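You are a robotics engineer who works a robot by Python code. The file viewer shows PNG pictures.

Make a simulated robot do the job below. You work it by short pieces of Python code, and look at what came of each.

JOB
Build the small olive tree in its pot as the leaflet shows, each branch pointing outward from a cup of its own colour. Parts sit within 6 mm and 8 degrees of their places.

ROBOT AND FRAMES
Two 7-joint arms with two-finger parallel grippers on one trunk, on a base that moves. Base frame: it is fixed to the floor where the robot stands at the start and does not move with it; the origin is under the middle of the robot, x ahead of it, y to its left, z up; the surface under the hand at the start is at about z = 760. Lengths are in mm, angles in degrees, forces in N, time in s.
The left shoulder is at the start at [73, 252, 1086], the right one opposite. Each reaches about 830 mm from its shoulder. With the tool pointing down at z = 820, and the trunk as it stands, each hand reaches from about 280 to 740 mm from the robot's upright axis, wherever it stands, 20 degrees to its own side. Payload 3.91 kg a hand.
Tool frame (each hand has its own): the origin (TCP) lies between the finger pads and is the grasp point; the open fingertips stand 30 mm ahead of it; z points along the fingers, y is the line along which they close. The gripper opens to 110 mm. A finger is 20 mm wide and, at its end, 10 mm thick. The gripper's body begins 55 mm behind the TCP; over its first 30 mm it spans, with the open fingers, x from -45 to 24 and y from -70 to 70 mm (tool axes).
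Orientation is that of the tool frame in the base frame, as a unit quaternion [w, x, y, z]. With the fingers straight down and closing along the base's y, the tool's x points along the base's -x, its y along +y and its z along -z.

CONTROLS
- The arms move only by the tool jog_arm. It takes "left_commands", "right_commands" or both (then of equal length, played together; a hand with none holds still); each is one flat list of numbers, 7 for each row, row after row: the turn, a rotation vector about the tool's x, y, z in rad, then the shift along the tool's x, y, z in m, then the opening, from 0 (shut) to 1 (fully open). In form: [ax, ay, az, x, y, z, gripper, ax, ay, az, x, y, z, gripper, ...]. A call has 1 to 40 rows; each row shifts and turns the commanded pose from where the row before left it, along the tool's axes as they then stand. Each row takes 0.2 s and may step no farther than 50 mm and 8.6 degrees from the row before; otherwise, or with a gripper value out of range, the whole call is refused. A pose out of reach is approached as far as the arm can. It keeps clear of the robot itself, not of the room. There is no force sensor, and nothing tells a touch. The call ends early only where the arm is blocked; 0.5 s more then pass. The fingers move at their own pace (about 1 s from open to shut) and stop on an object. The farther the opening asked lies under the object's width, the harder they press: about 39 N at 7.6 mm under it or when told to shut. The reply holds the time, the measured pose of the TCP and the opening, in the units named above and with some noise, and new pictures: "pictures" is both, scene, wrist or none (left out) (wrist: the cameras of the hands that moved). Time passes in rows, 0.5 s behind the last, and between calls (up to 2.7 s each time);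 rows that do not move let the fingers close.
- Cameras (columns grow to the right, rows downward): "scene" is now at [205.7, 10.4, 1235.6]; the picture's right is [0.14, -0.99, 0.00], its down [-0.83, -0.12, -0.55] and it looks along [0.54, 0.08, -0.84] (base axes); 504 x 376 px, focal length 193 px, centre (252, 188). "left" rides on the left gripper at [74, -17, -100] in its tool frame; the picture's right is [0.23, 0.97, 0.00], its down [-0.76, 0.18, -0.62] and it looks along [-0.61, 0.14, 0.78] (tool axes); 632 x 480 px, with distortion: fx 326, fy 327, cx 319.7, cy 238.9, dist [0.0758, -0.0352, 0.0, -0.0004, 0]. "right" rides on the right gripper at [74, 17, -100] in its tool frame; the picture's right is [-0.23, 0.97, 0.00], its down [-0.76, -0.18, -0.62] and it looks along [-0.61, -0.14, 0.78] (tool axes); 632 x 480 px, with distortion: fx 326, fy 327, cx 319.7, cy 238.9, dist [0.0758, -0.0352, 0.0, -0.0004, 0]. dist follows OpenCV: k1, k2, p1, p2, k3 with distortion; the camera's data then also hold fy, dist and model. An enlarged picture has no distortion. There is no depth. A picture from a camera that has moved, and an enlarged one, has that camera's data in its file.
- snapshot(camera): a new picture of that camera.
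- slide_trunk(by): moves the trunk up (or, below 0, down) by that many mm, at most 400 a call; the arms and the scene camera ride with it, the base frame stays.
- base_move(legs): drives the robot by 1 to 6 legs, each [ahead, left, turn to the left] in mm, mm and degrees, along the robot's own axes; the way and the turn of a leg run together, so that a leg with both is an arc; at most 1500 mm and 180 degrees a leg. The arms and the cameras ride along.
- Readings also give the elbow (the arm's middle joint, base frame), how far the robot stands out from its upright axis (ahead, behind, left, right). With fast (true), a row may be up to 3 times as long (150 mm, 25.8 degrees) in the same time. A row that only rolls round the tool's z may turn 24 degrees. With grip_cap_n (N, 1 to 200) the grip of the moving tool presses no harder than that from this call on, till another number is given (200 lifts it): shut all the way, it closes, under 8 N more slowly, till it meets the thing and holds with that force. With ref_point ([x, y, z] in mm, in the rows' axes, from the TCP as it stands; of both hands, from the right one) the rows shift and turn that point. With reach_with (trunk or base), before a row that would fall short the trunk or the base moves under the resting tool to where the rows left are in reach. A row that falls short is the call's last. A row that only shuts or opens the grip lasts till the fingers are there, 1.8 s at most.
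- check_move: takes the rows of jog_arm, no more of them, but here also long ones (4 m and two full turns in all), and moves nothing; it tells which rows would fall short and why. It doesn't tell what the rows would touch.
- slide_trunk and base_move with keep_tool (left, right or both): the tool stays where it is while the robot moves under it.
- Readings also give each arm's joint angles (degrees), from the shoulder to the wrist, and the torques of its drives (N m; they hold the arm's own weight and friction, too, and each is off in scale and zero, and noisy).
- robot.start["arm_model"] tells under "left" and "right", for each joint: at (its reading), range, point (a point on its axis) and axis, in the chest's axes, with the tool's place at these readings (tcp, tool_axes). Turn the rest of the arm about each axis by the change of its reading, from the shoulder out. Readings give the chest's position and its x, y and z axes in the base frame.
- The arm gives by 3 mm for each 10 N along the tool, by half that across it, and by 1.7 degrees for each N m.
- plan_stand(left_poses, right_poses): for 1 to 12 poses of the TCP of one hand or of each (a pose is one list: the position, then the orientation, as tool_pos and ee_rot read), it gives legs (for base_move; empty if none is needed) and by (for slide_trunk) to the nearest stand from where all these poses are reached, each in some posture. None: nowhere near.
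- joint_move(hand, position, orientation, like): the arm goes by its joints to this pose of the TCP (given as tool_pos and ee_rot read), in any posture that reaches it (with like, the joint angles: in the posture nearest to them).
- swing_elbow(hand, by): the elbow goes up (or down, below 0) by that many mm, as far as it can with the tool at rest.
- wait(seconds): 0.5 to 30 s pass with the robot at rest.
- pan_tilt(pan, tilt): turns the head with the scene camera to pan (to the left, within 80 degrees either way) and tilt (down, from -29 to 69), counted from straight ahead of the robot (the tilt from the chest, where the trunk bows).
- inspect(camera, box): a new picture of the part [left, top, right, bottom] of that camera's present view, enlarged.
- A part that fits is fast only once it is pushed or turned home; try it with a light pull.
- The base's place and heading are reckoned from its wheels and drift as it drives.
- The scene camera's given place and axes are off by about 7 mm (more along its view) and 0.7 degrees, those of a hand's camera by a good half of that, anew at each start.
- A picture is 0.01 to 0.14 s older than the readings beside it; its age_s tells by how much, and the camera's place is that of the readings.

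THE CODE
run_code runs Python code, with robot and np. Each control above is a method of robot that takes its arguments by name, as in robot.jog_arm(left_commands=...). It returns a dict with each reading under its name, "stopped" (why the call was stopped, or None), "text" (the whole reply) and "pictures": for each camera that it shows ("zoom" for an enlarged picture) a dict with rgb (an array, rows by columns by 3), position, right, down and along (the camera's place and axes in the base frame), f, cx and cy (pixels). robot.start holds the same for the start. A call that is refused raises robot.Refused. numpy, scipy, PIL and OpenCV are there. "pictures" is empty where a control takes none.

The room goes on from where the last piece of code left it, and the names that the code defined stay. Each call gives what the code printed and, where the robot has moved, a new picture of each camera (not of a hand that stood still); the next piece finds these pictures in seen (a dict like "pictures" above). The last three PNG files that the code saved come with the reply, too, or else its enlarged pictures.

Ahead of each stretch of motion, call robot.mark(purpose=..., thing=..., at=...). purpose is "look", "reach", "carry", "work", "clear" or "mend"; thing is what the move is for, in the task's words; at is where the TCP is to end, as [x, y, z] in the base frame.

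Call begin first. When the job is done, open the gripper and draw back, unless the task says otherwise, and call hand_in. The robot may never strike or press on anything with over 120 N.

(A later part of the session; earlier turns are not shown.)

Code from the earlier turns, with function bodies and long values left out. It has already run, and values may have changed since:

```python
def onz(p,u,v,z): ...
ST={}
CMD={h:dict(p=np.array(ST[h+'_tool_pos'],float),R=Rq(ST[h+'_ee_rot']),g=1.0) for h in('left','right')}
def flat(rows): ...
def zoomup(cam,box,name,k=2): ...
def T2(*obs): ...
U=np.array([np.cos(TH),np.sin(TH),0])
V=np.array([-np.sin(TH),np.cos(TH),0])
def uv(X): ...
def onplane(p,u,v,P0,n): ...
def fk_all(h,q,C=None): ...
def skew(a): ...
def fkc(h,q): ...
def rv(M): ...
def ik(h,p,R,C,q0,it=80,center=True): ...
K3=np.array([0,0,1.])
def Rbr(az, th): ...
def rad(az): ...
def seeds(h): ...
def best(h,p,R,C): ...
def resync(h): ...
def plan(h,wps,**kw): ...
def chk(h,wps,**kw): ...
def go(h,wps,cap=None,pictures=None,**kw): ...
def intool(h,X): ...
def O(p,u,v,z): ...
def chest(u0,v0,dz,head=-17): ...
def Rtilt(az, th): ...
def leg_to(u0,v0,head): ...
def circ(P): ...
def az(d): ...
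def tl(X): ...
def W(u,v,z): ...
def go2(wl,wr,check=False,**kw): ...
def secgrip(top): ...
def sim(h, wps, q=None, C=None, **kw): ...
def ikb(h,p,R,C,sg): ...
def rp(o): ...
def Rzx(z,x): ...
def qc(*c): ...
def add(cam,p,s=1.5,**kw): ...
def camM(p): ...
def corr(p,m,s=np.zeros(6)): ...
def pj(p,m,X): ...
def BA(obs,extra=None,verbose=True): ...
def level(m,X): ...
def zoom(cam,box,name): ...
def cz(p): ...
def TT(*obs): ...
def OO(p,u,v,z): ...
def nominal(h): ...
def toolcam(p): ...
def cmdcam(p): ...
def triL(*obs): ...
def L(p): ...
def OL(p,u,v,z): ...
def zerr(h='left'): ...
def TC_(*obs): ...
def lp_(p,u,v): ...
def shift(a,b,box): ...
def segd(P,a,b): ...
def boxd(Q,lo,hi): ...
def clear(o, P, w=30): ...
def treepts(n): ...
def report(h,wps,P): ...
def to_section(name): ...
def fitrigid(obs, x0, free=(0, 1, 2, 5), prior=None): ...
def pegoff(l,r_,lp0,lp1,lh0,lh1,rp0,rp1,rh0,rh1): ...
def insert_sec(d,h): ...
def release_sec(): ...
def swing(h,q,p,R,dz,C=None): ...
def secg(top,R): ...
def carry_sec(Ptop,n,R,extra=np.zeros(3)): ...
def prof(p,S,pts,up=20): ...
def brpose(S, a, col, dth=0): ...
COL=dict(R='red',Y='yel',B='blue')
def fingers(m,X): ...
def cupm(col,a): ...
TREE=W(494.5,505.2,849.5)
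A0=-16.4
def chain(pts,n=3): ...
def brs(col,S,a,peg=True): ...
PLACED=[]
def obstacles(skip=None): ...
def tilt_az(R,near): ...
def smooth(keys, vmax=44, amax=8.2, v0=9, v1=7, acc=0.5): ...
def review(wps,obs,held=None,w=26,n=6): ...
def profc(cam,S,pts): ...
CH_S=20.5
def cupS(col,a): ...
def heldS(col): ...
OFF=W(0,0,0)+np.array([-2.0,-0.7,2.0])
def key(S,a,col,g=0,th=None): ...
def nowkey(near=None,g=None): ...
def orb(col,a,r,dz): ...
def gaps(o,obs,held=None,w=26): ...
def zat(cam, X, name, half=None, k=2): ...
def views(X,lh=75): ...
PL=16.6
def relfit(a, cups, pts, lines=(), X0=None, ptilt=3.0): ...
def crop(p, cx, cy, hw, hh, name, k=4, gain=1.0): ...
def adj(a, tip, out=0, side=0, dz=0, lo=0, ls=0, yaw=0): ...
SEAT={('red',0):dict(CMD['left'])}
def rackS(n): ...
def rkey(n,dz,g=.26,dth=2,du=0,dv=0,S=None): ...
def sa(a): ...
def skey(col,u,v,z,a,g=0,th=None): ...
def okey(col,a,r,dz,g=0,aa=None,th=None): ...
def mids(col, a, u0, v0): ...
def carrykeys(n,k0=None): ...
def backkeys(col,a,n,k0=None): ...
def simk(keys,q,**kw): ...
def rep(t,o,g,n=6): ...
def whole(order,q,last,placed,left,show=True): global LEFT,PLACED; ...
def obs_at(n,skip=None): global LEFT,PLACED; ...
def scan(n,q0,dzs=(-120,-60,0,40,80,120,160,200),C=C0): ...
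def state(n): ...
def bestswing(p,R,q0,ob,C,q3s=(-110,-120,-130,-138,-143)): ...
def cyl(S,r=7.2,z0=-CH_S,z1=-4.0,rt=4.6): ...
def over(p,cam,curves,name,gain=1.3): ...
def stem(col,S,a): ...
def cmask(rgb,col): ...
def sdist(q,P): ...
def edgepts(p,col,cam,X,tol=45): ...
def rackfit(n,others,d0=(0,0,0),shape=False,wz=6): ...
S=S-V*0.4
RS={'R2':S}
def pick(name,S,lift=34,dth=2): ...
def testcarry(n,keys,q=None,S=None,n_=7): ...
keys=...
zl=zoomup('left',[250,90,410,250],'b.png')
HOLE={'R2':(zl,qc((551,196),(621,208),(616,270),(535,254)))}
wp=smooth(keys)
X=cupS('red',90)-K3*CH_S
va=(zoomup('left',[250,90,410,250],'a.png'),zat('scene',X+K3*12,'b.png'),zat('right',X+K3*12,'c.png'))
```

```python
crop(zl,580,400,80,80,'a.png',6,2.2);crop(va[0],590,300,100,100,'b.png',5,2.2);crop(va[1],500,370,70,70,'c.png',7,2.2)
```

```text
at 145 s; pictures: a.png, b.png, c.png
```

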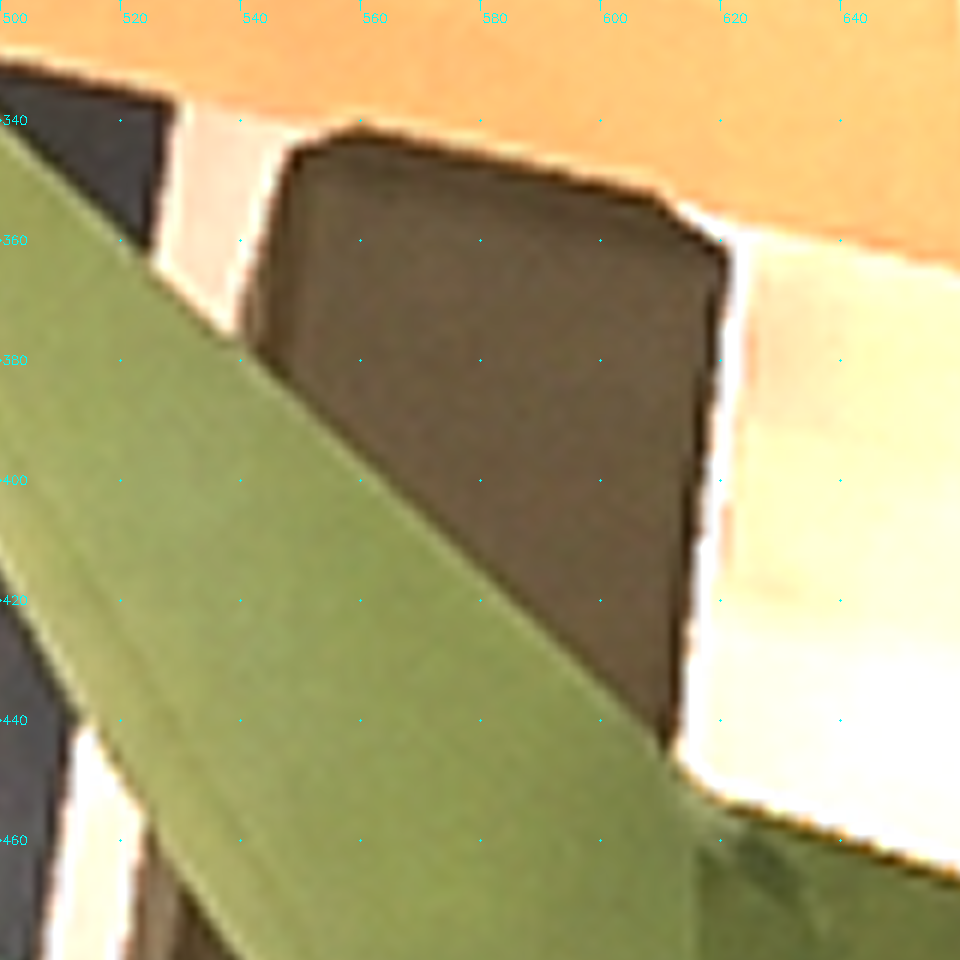

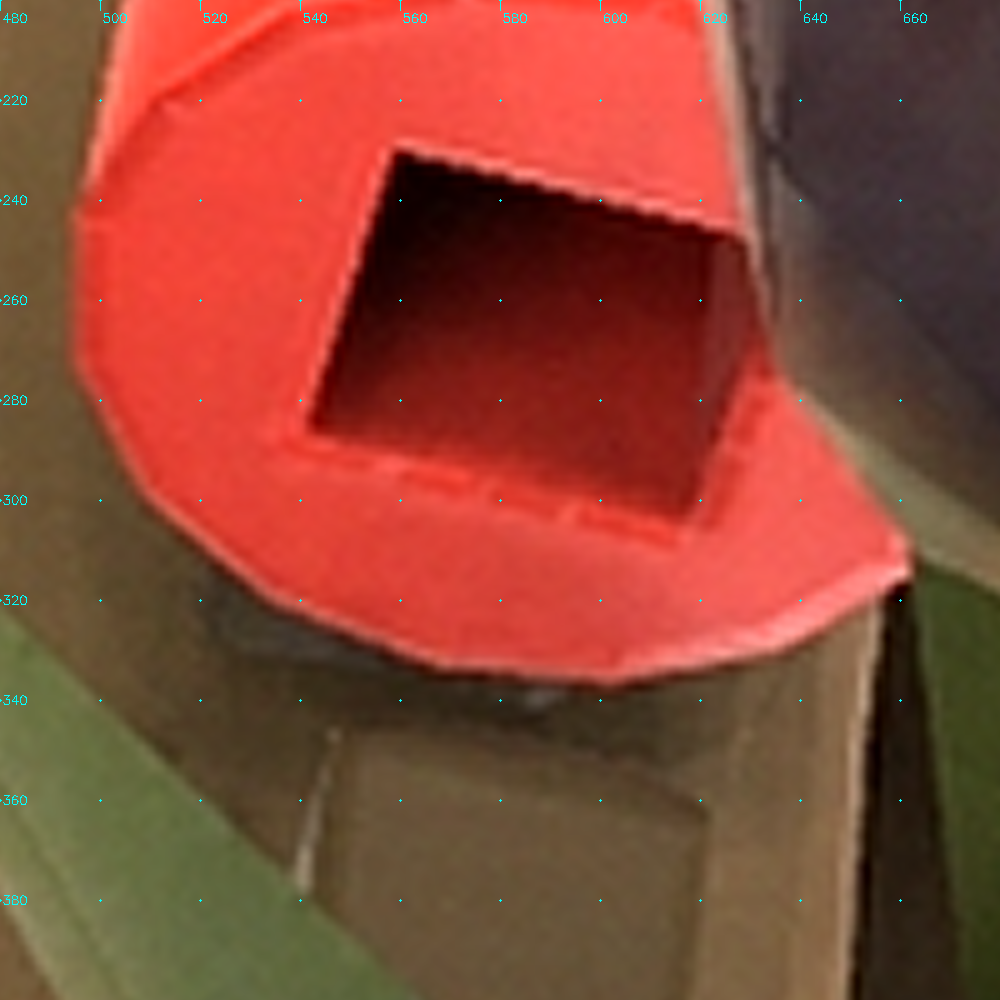

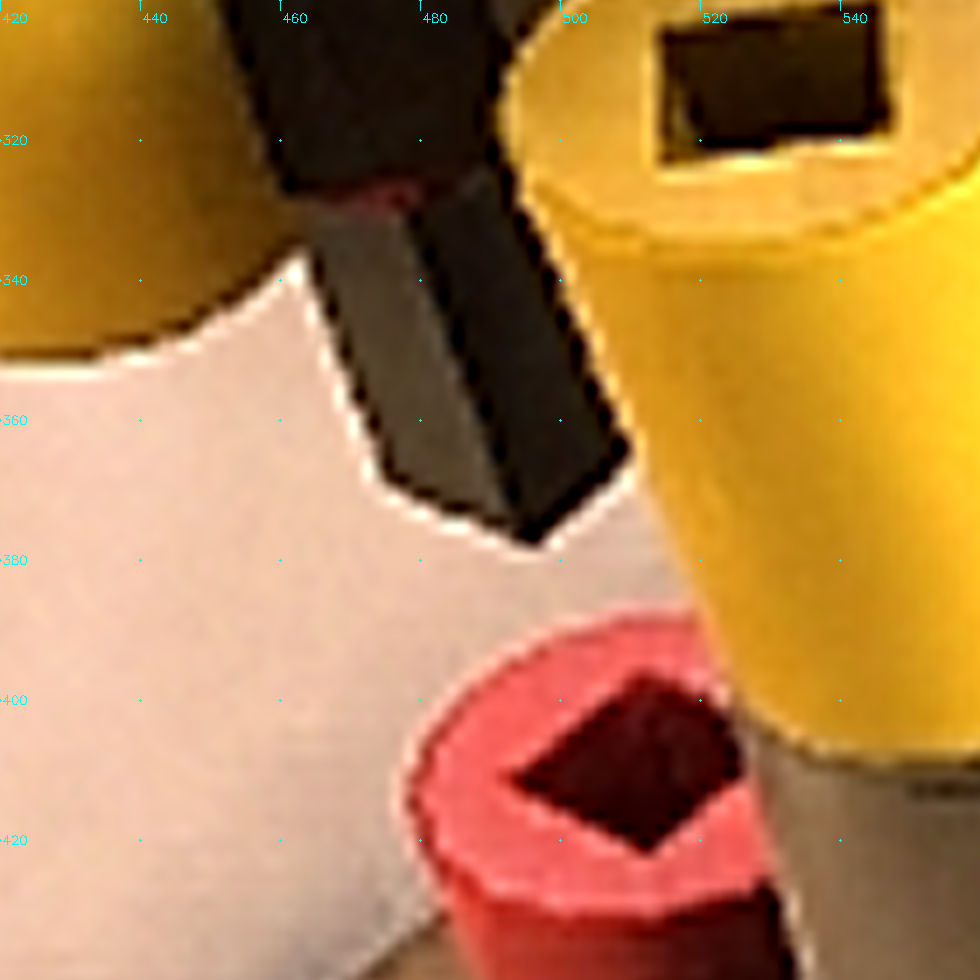

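```python
PW=3.45
x,H=relfit(A0+90,[(va[0],588.3,266.7),(va[1],512.2,408.7)],[(va[0],(PW,PW,-PL),547.5,345.5),(va[0],(PW,-PW,-PL),622,362.5),(va[1],(PW,PW,-PL),473.5,368),(va[1],(-PW,-PW,-PL),510.5,363.5)],[(va[1],481.7,340),(va[0],571,440)],X0=X)
# second opinion: the rack hole as seen from the hand, carried over to the cup
cam=cmdcam(zl);hp=onz(cam,HOLE['R2'][1][0]/2,HOLE['R2'][1][1]/2,RS['R2'][2]-CH_S);print('rack hole',uv(hp),'sleeve',uv(RS['R2']))
```

```text
cup [496.25 536.49 964.53] | peg out 1.61 side 0.17 up 15.30 | lean out 1.2 side 0.5 yaw -1.0 sd [0.2  0.14 0.19 2.22 1.43 1.31] res [-0.3 -0.6 -0.4 -0.6  0.2 -0.2  0.1 -1.5  1.4  1. ]
rack hole [326.52 161.06 787.11] sleeve [325.14 159.81 807.61]
at 145 s; pictures: none, as the robot has not moved
```

```python
def enter(col,a,x,depth=5,lo=0,ls=0,yaw=0):
    tip=cupS(col,a)-K3*CH_S+K3*x[2]-OFF
    p1,R1=adj(A0+a,tip,-x[0],-x[1],-(x[2]-6),lo=lo,ls=ls,yaw=yaw)
    go('left',[dict(p=p1,R=R1,step=6),dict(p=p1-K3*(6+depth),step=4)]);print('zerr',zerr())
    X=cupS(col,a)-K3*CH_S
    return zoomup('left',[250,90,410,250],'a.png'),zat('scene',X+K3*12,'b.png'),zat('right',X+K3*12,'c.png')
vb=enter('red',90,x,lo=-.5,yaw=.5)
```

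```text
left pos [ 637.5  397.5 1027.6] err [-2.2  -0.28  0.82] rot err [-0.22  0.09  0.08] grip 5.0 J [125.0, 79.4, -116.6, 83.5, -60.7, 81.2, 91.3]
zerr 0.8183010614632167
at 147 s; pictures: scene, left, a.png, b.png, c.png
```

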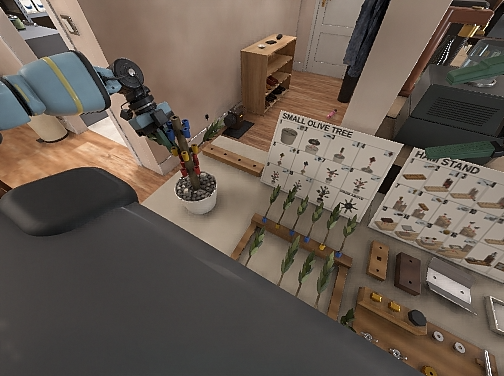

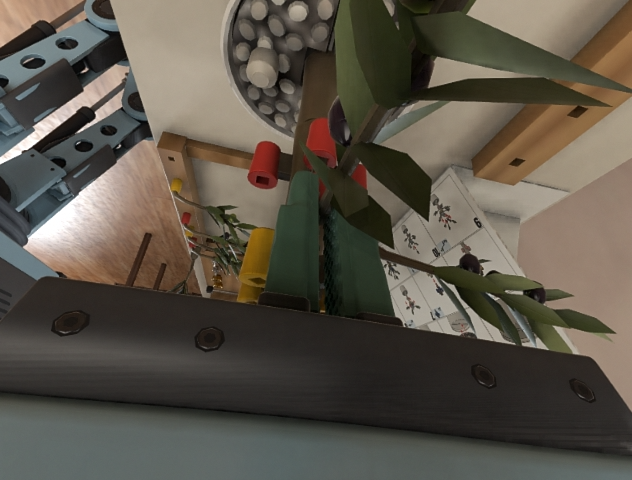

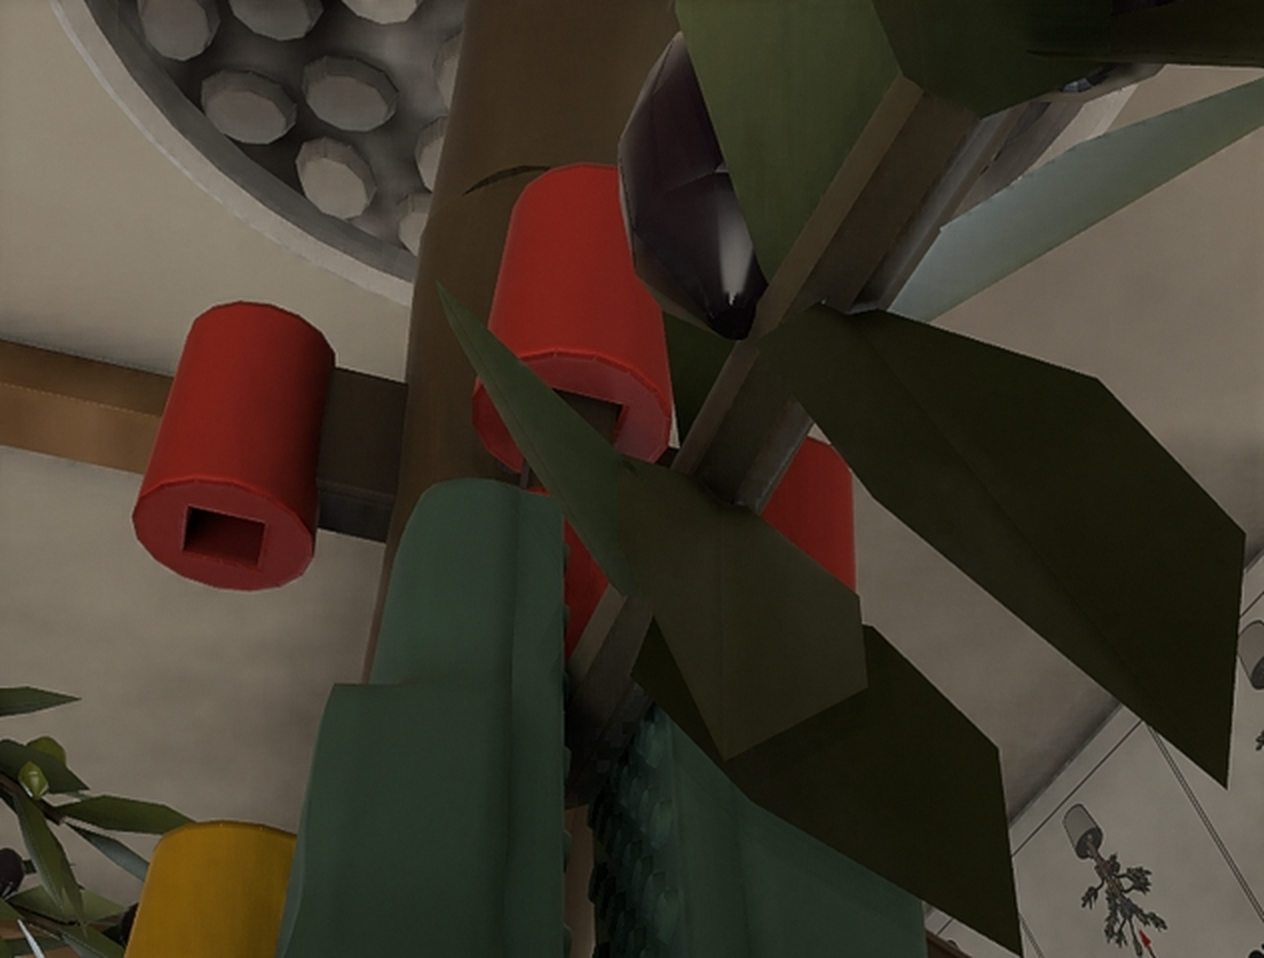

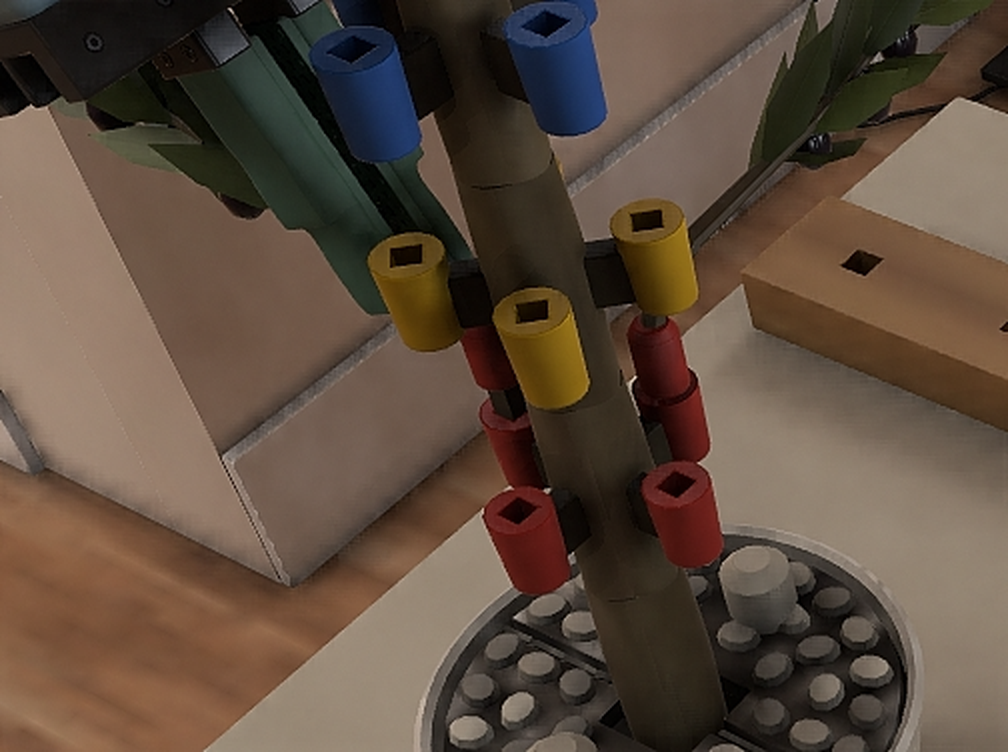

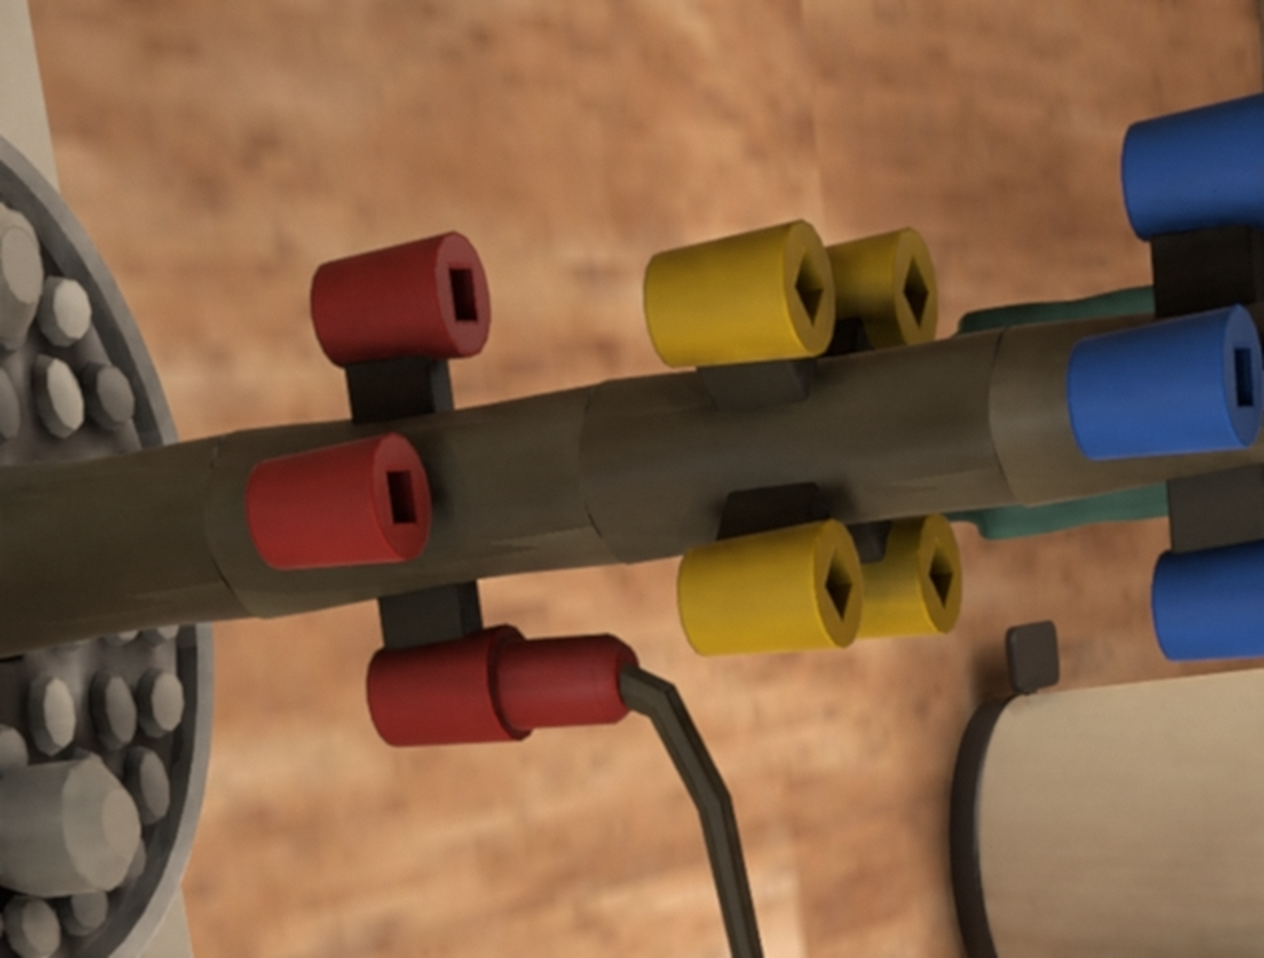

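```python
def home(col,a,d=13.2):
    c=CMD['left'];z0=zerr();go('left',[dict(p=c['p']-K3*(d-3.3),step=5),dict(p=c['p']-K3*d,step=3.3)]);print('zerr',z0,zerr());SEAT[(col,a)]=dict(CMD['left'])
    X=cupS(col,a)-K3*CH_S
    return zoomup('left',[250,90,410,250],'a.png'),zat('scene',X+K3*12,'b.png'),zat('right',X+K3*12,'c.png')
vc=home('red',90)
```

```text
left pos [ 638.   397.6 1016.1] err [-1.7  -0.18  2.52] rot err [-0.22  0.09  0.08] grip 5.0 J [123.4, 79.2, -116.9, 83.3, -60.5, 79.5, 90.4]
zerr 0.8183010614632167 2.518301061463376
at 148 s; pictures: scene, left, a.png, b.png, c.png
```

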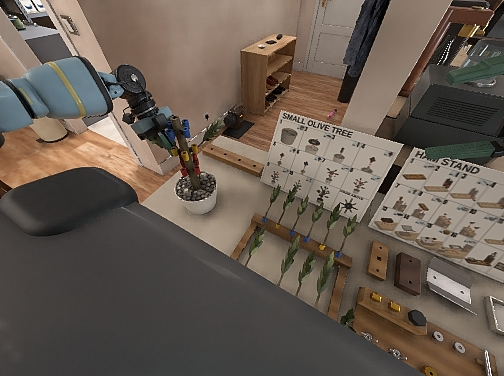

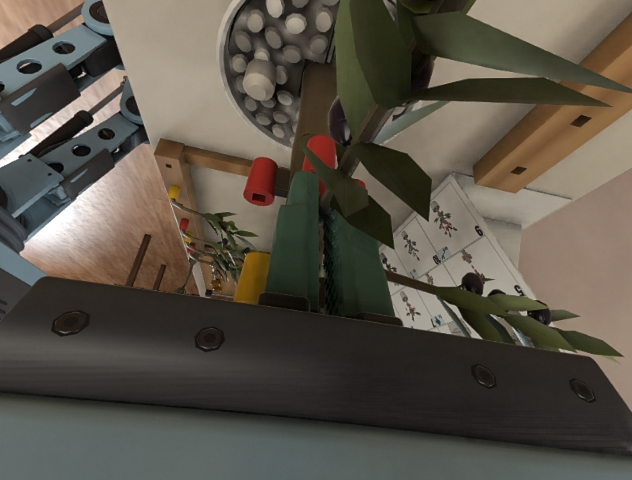

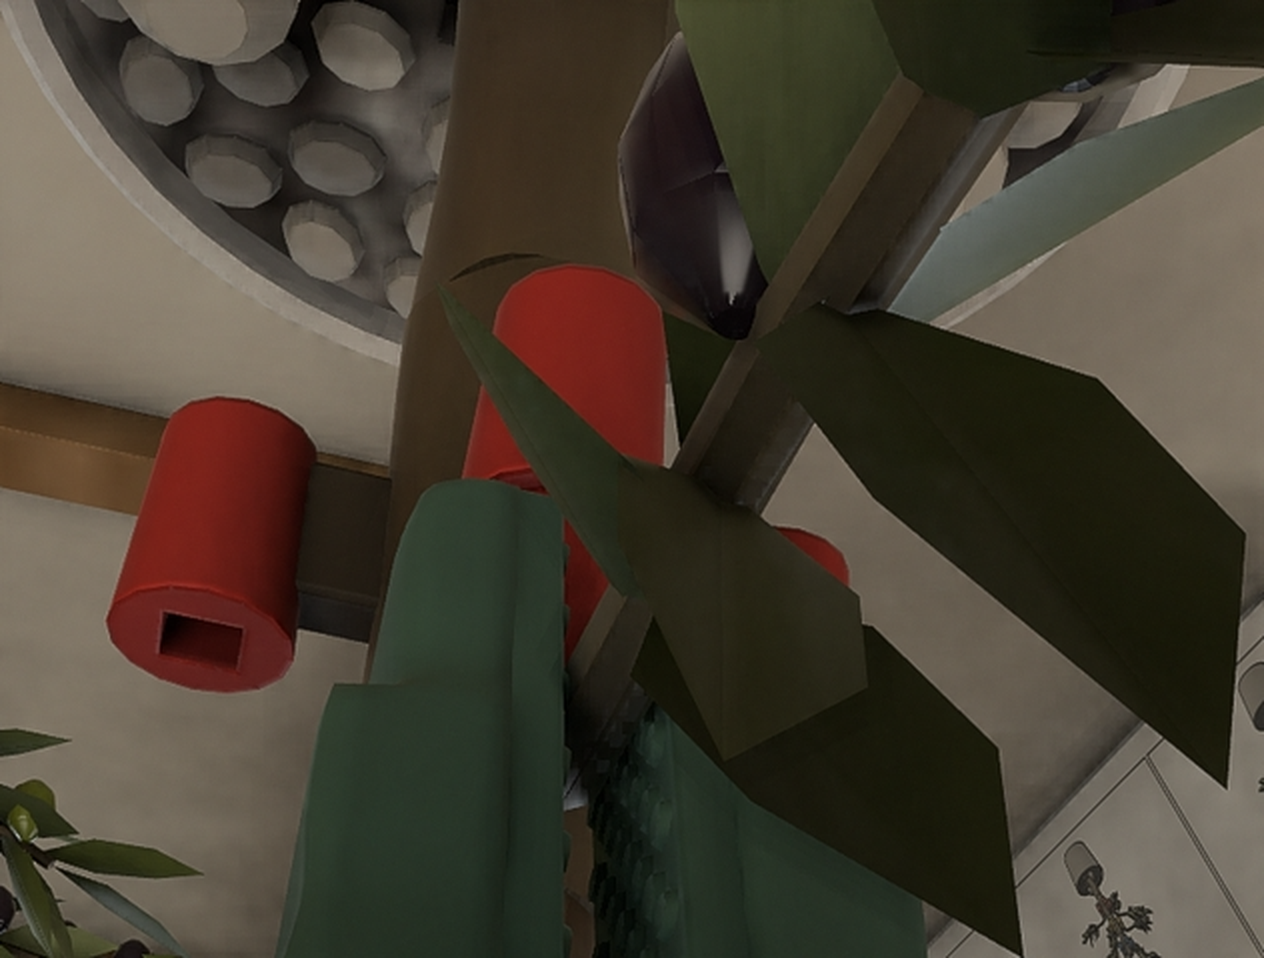

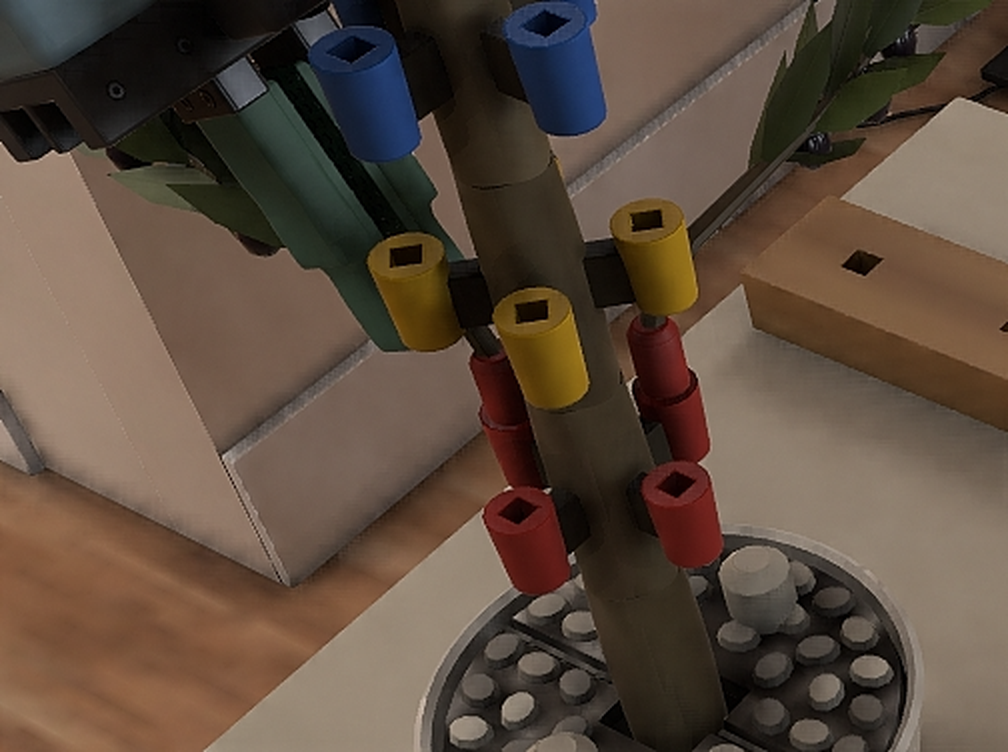

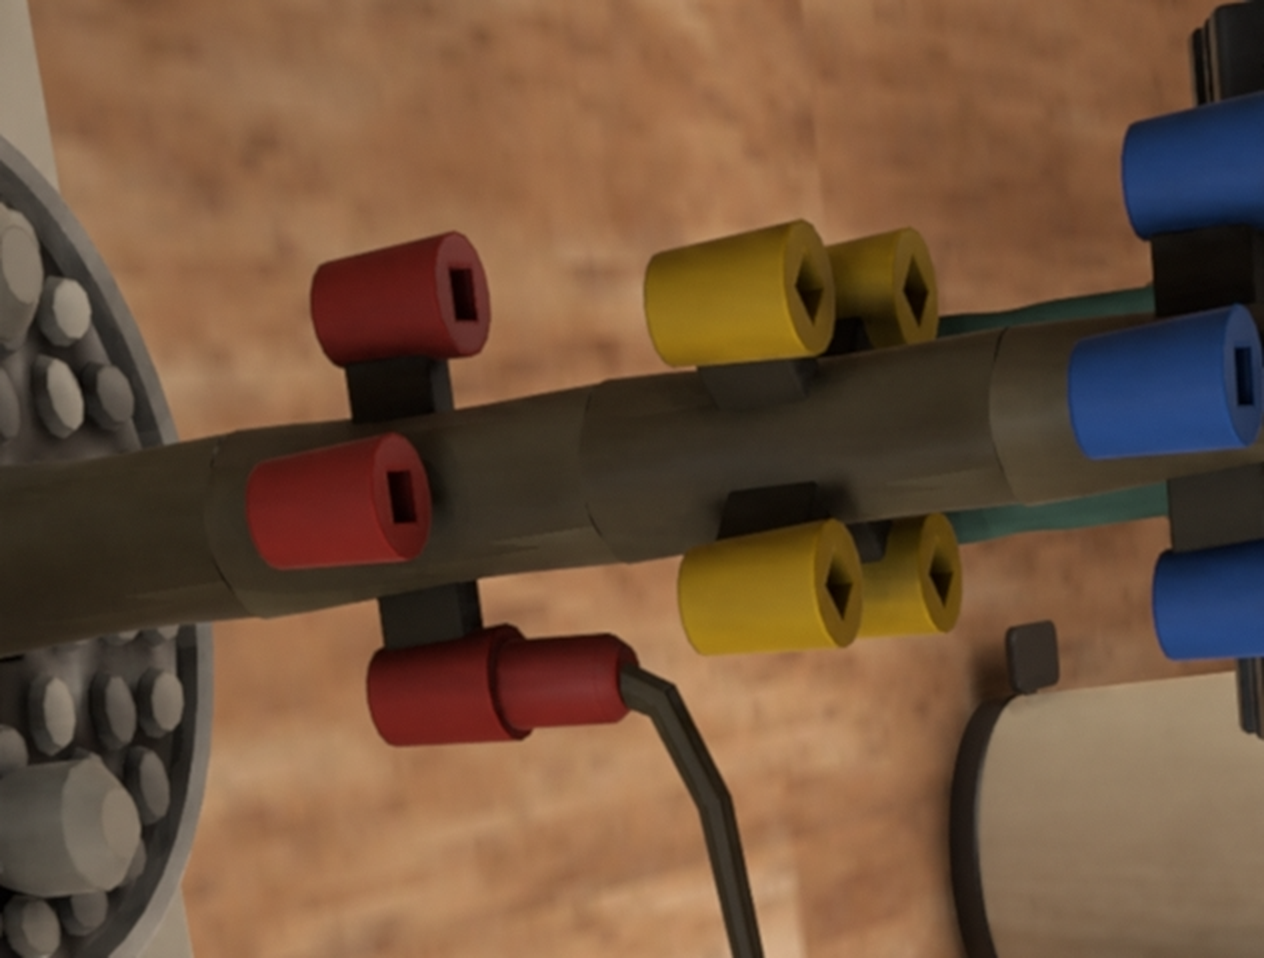

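```python
D0=np.array([-2.5,2.2,.6])
def rS(n): return rackS(n)+U*D0[0]+V*D0[1]+K3*D0[2]
def outkey(d=38,o=3):
    k0=nowkey(g=.24);zt=CMD['left']['R'].apply([0,0,1]);return (k0[0]-zt*d+rad(k0[1])*o,k0[1],k0[2],.24)
def tk(u,v,z,a,th,g=.26): return (W(u,v,z),A0+a,th,g)
def setq3(q,p,R,q3,C=None):
    C=C or (np.array(ST['chest position']),np.array(ST['chest axes']).T)
    q=ik('left',p,R,C,np.array(q,float),it=30,center=False)[0]
    for k in range(60):
        if abs(q3-q[2])<.3: break
        t,Rt,P_,ax=fkc('left',q);J=np.r_[np.cross(ax,t-P_).T,300*ax.T];n=np.linalg.svd(J)[2][-1]
        q=ik('left',p,R,C,q+n*np.clip((q3-q[2])/n[2],-4,4),it=4,center=False)[0]
    return q
def testback(n,keys,q3s=(None,-100),n_=7):
    for q3 in q3s:
        p,R=keys[0][0],Rbr(*keys[0][1:3]);q=setq3(ST['left_joint angles'],p,R,q3 or ST['left_joint angles'][2])
        o=simk(keys,q,v0=14);rep('back',o,gaps(o,obs_at(n),None,28),n_)
        o2=simk([keys[-1],(keys[-1][0]-K3*45,*keys[-1][1:])],o[-1][0]);rep('  grip',o2[-1:],gaps(o2,obs_at(n,n),None,28),n_)
def leave(col,a,kw):
    k0=nowkey();robot.mark(purpose='clear',thing=f'{col} branch'.replace('yel ','yellow '),at=list(map(float,kw[0])))
    zt=CMD['left']['R'].apply([0,0,1]);go('left',[dict(g=.24),dict(p=k0[0]-zt*10,step=10),dict(p=kw[0],R=Rbr(*kw[1:3]),step=15)]);PLACED.append((col,a))
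kw=outkey();print(uv(kw[0]),kw[1:])
kb=[kw,tk(470,592,1064,90,25),tk(385,560,1060,86,25),tk(345,440,1040,72,25),tk(345,260,985,32,26),tk(362,125,918,2,27),rkey('R3',45,S=rS('R3'))]
testback('R3',kb)
```

```text
[ 495.08  586.19 1048.16] (74.09999365399707, np.float64(24.500006361676263), 0.24)
back 19 end [ 104   16 -118  104  -69   65   78] elb [ 421  379 1196] mg 11.3 ik 0.0 fing-placed:13@0 body-trunk:25@5 fing-rack:27@18 fing-trunk:32@1 cam-trunk:38@8 cam-rack:49@18 body-rack:50@18
  grip 1 end [  99   15 -121   99  -72   63   76] elb [ 420  370 1168] mg 26.4 ik 0.0 body-rack:9@3 fing-rack:13@3 cam-rack:37@3 elbow-trunk:59@3 body-sprig:64@2 upper-trunk:72@3 wrist-rack:80@3
back 19 end [  96   20 -108  104  -77   74   81] elb [ 412  396 1156] mg 11.3 ik 0.0 fing-placed:13@0 body-trunk:25@5 fing-rack:27@18 fing-trunk:32@1 cam-trunk:38@8 elbow-trunk:39@14 cam-rack:49@18
  grip 1 end [  92   18 -111   99  -80   71   78] elb [ 408  388 1131] mg 36.0 ik 0.0 body-rack:9@3 fing-rack:13@3 cam-rack:37@3 elbow-trunk:39@1 upper-trunk:52@1 body-sprig:64@2 wrist-rack:80@3
at 148 s; pictures: none, as the robot has not moved
```

```python
def reach(n,keys):
    robot.mark(purpose='reach',thing=f'{COL[n[0]]} branch'.replace('yel ','yellow '),at=list(map(float,keys[-1][0]-K3*45)))
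    keys=[nowkey()]+list(keys[1:]);go('left',smooth(keys,v0=14));print('elbow',uv(ST['left_elbow']),'chest',ST['chest position'])
leave('red',90,kw);reach('R3',kb);NOWAZ=A0
S,d,sh=rackfit('R3',['Y1','Y2','R4'],D0,False,2);print(uv(S))
zat('scene',TREE+K3*150,'b.png',60);
```

```text
left pos [ 642.3  415.5 1050.9] err [-2.54 -0.32  2.74] rot err [-0.05  0.08  0.16] grip 26.2 J [126.1, 79.4, -114.2, 80.1, -61.1, 86.1, 89.9]
left pos [376.3  -3.8 882.7] err [-1.   -0.72  1.12] rot err [-0.15  0.25  0.36] grip 28.4 J [104.2, 16.6, -118.1, 104.0, -69.2, 65.1, 78.1]
elbow [ 419.72  379.39 1198.3 ] chest [88.5, 38.0, 1226.6]
R3 offset [-2.47  2.    0.44] shape [  6.99 -20.5   -3.8    4.9 ] others [ 0.58  0.12 -0.07  0.04 -0.37  0.07] inliers 0.37
[326.53 106.8  807.44]
at 154 s; pictures: scene, left, a.png, b.png
```

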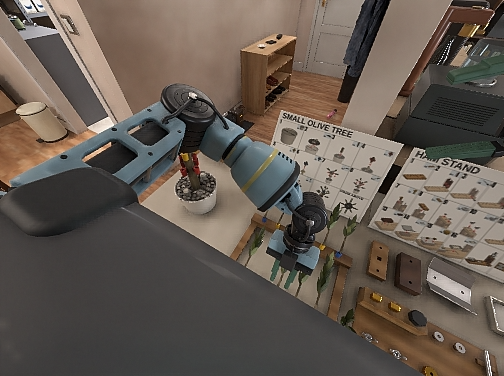

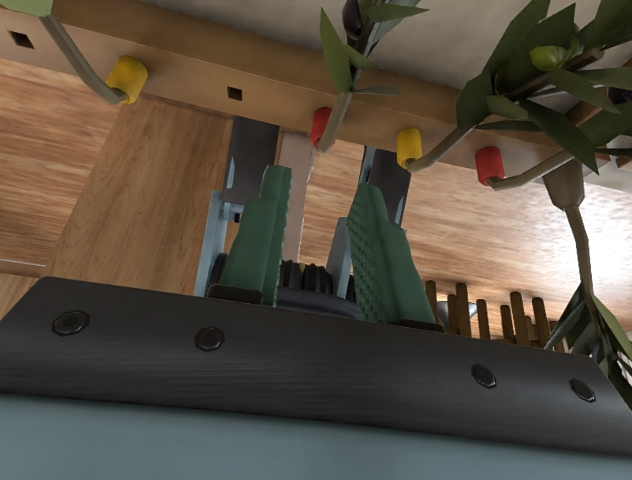

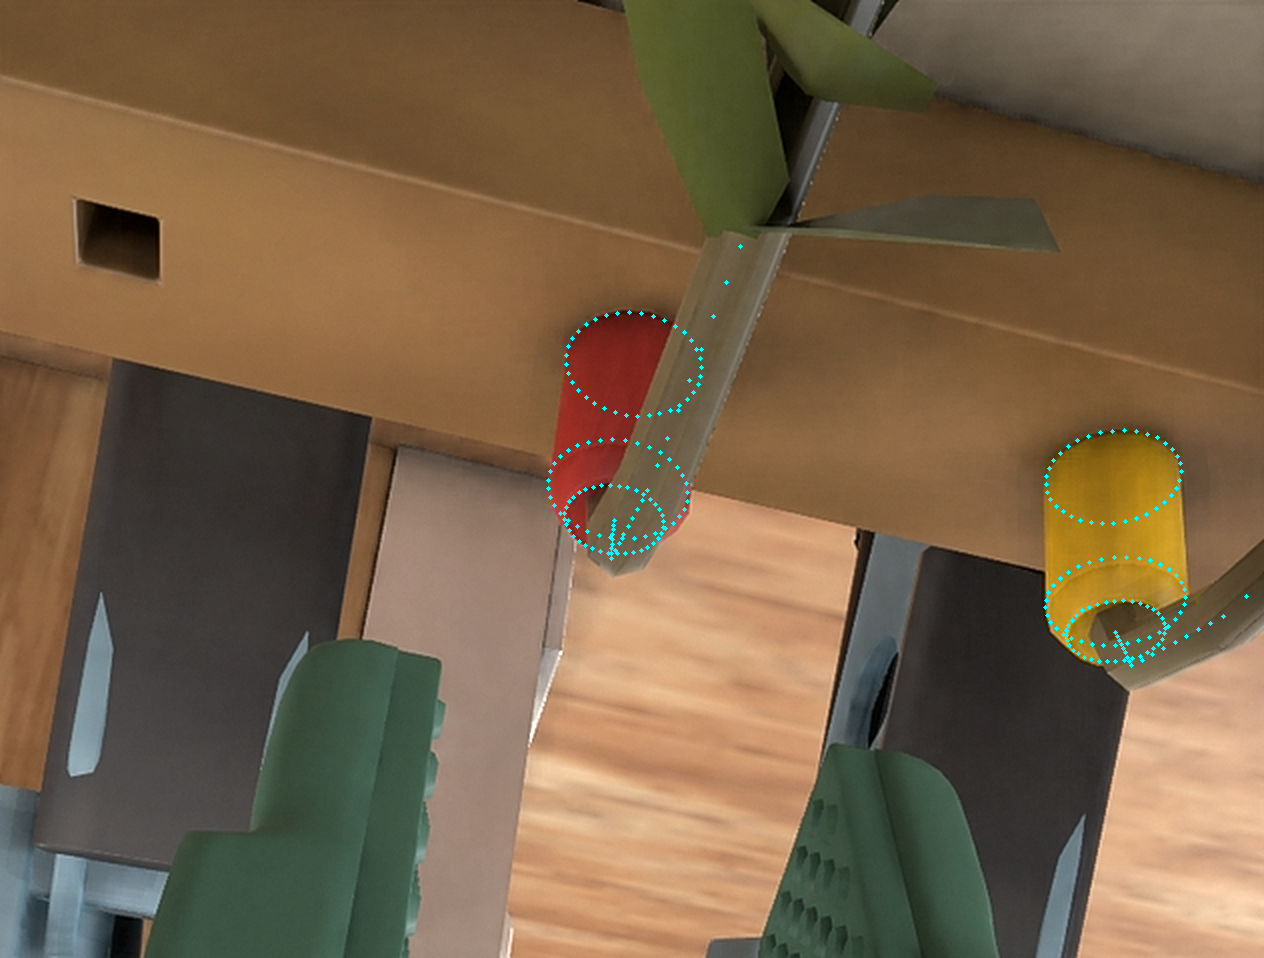

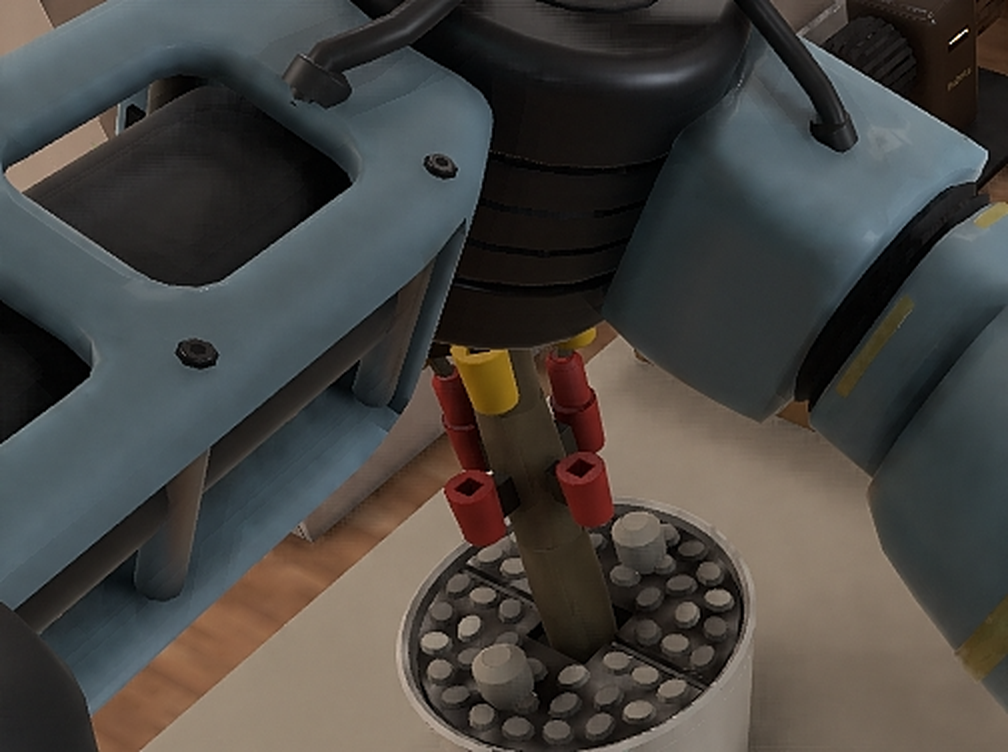

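```python
RS['R3']=S
sp1=zoomup('left',[430,130,632,400],'a.png');sp1f=dict(robot.snapshot(camera='left')['pictures']['left'])
keys=[rkey('R3',34,0,S=S),rkey('R3',85,0,dth=1,dv=8,du=6,S=S),skey('red',400,230,965,-48),skey('red',452,370,1010,-115),skey('red',440,460,1020,-160),okey('red',180,56,33),okey('red',180,29,32)]
q=testcarry('R3',keys)
rows=plan('left',[dict(p=keys[0][0],R=Rbr(*keys[0][1:3]))]+smooth(keys))[0];print(len(rows),robot.check_move(left_commands=flat(rows))['text'])
```

```text
carry 28 end [ 143  100 -124  131 -107   76 -145] elb [  80  646 1186] mg 0.5 ik 0.0 held-rack:11@0 held-trunk:22@23 fing-rack:38@0 fing-trunk:41@23 body-rack:50@0 body-trunk:53@24 held-placed:58@24
 last 3 end [ 143  100 -124  131 -107   76 -145] elb [  80  646 1186] mg 9.3 ik 0.0 held-trunk:4@2 fing-trunk:12@2 body-trunk:24@2 held-placed:27@2
 seat 3 end [ 141  101 -128  131 -111   70 -144] elb [  78  646 1185] mg 13.0 ik 0.0 fing-trunk:10@0 body-trunk:11@2 fing-placed:35@2 body-placed:77@2 wrist-trunk:78@2
29 every row is in reach
at 154 s; pictures: scene, a.png
```

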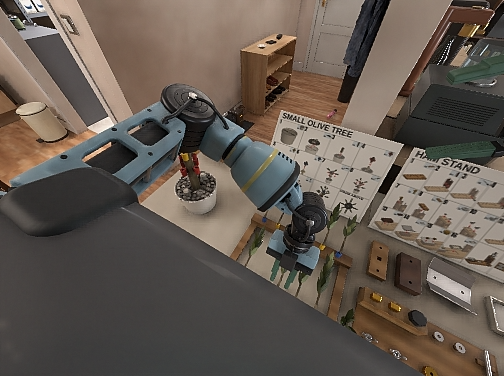

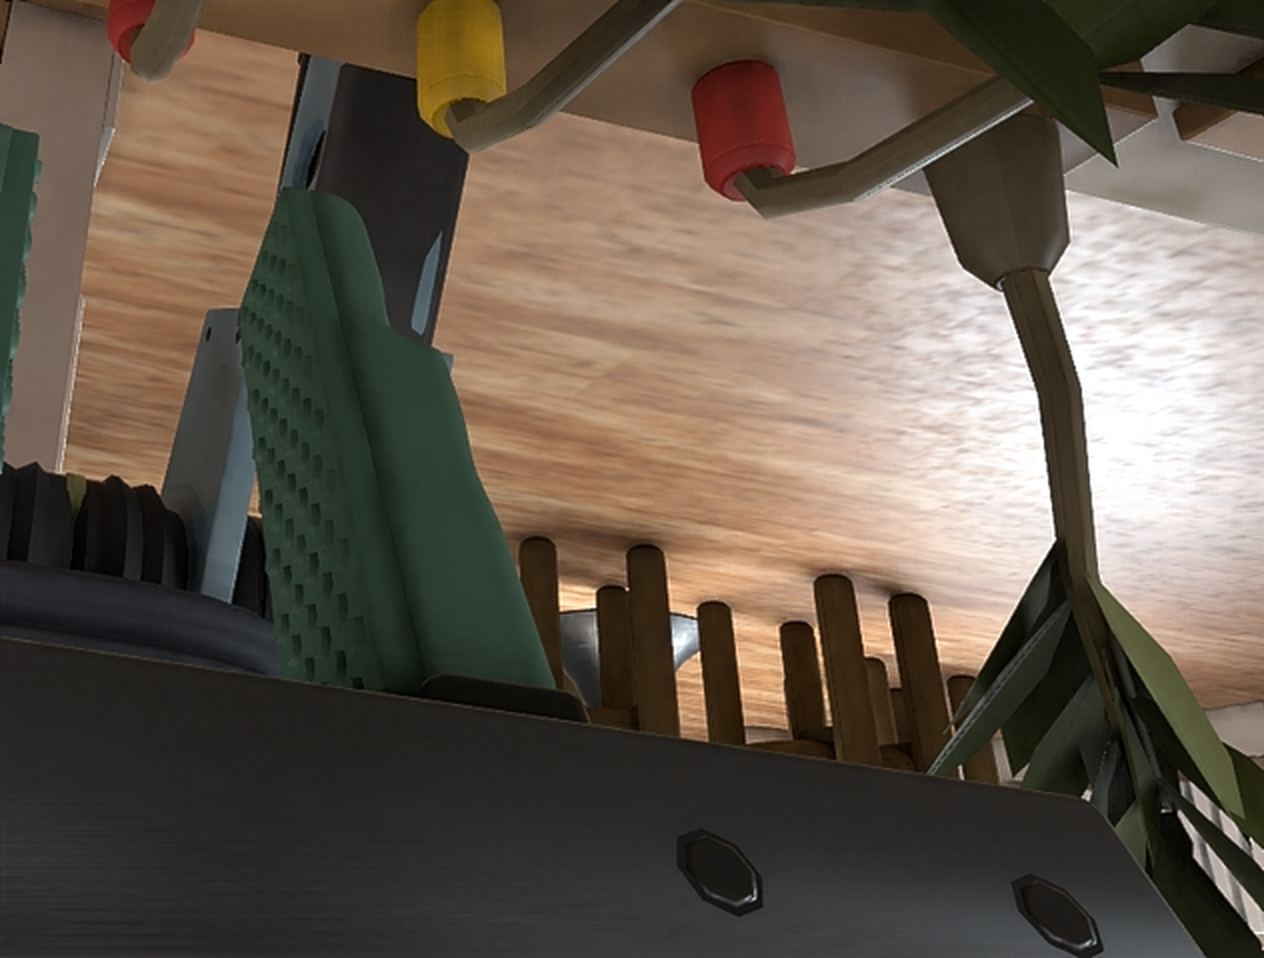

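```python
o=simk(keys,ST['left_joint angles']);j=int(np.argmin([x_[2] for x_ in o]));print(j,np.round(o[j][0]),max(x_[0][3] for x_ in o))
zg=pick('R3',S)
zl=zoomup('left',[250,90,410,250],'b.png')
```

```text
21 [ 141.   84. -125.  143. -114.   85.  -92.] 143.49189236070995
left pos [376.7  -4.7 837. ] err [-0.57 -1.42  0.58] rot err [0.05 0.08 0.32] grip 5.3 J [99.3, 14.6, -120.4, 99.0, -72.4, 62.8, 76.3]
left pos [375.8  -5.6 872.2] err [-1.47 -2.32  1.78] rot err [ 0.06 -0.03  0.42] grip 5.3 J [102.9, 16.0, -118.3, 102.7, -70.4, 64.9, 78.1]
at 157 s; pictures: scene, left, a.png, b.png
```

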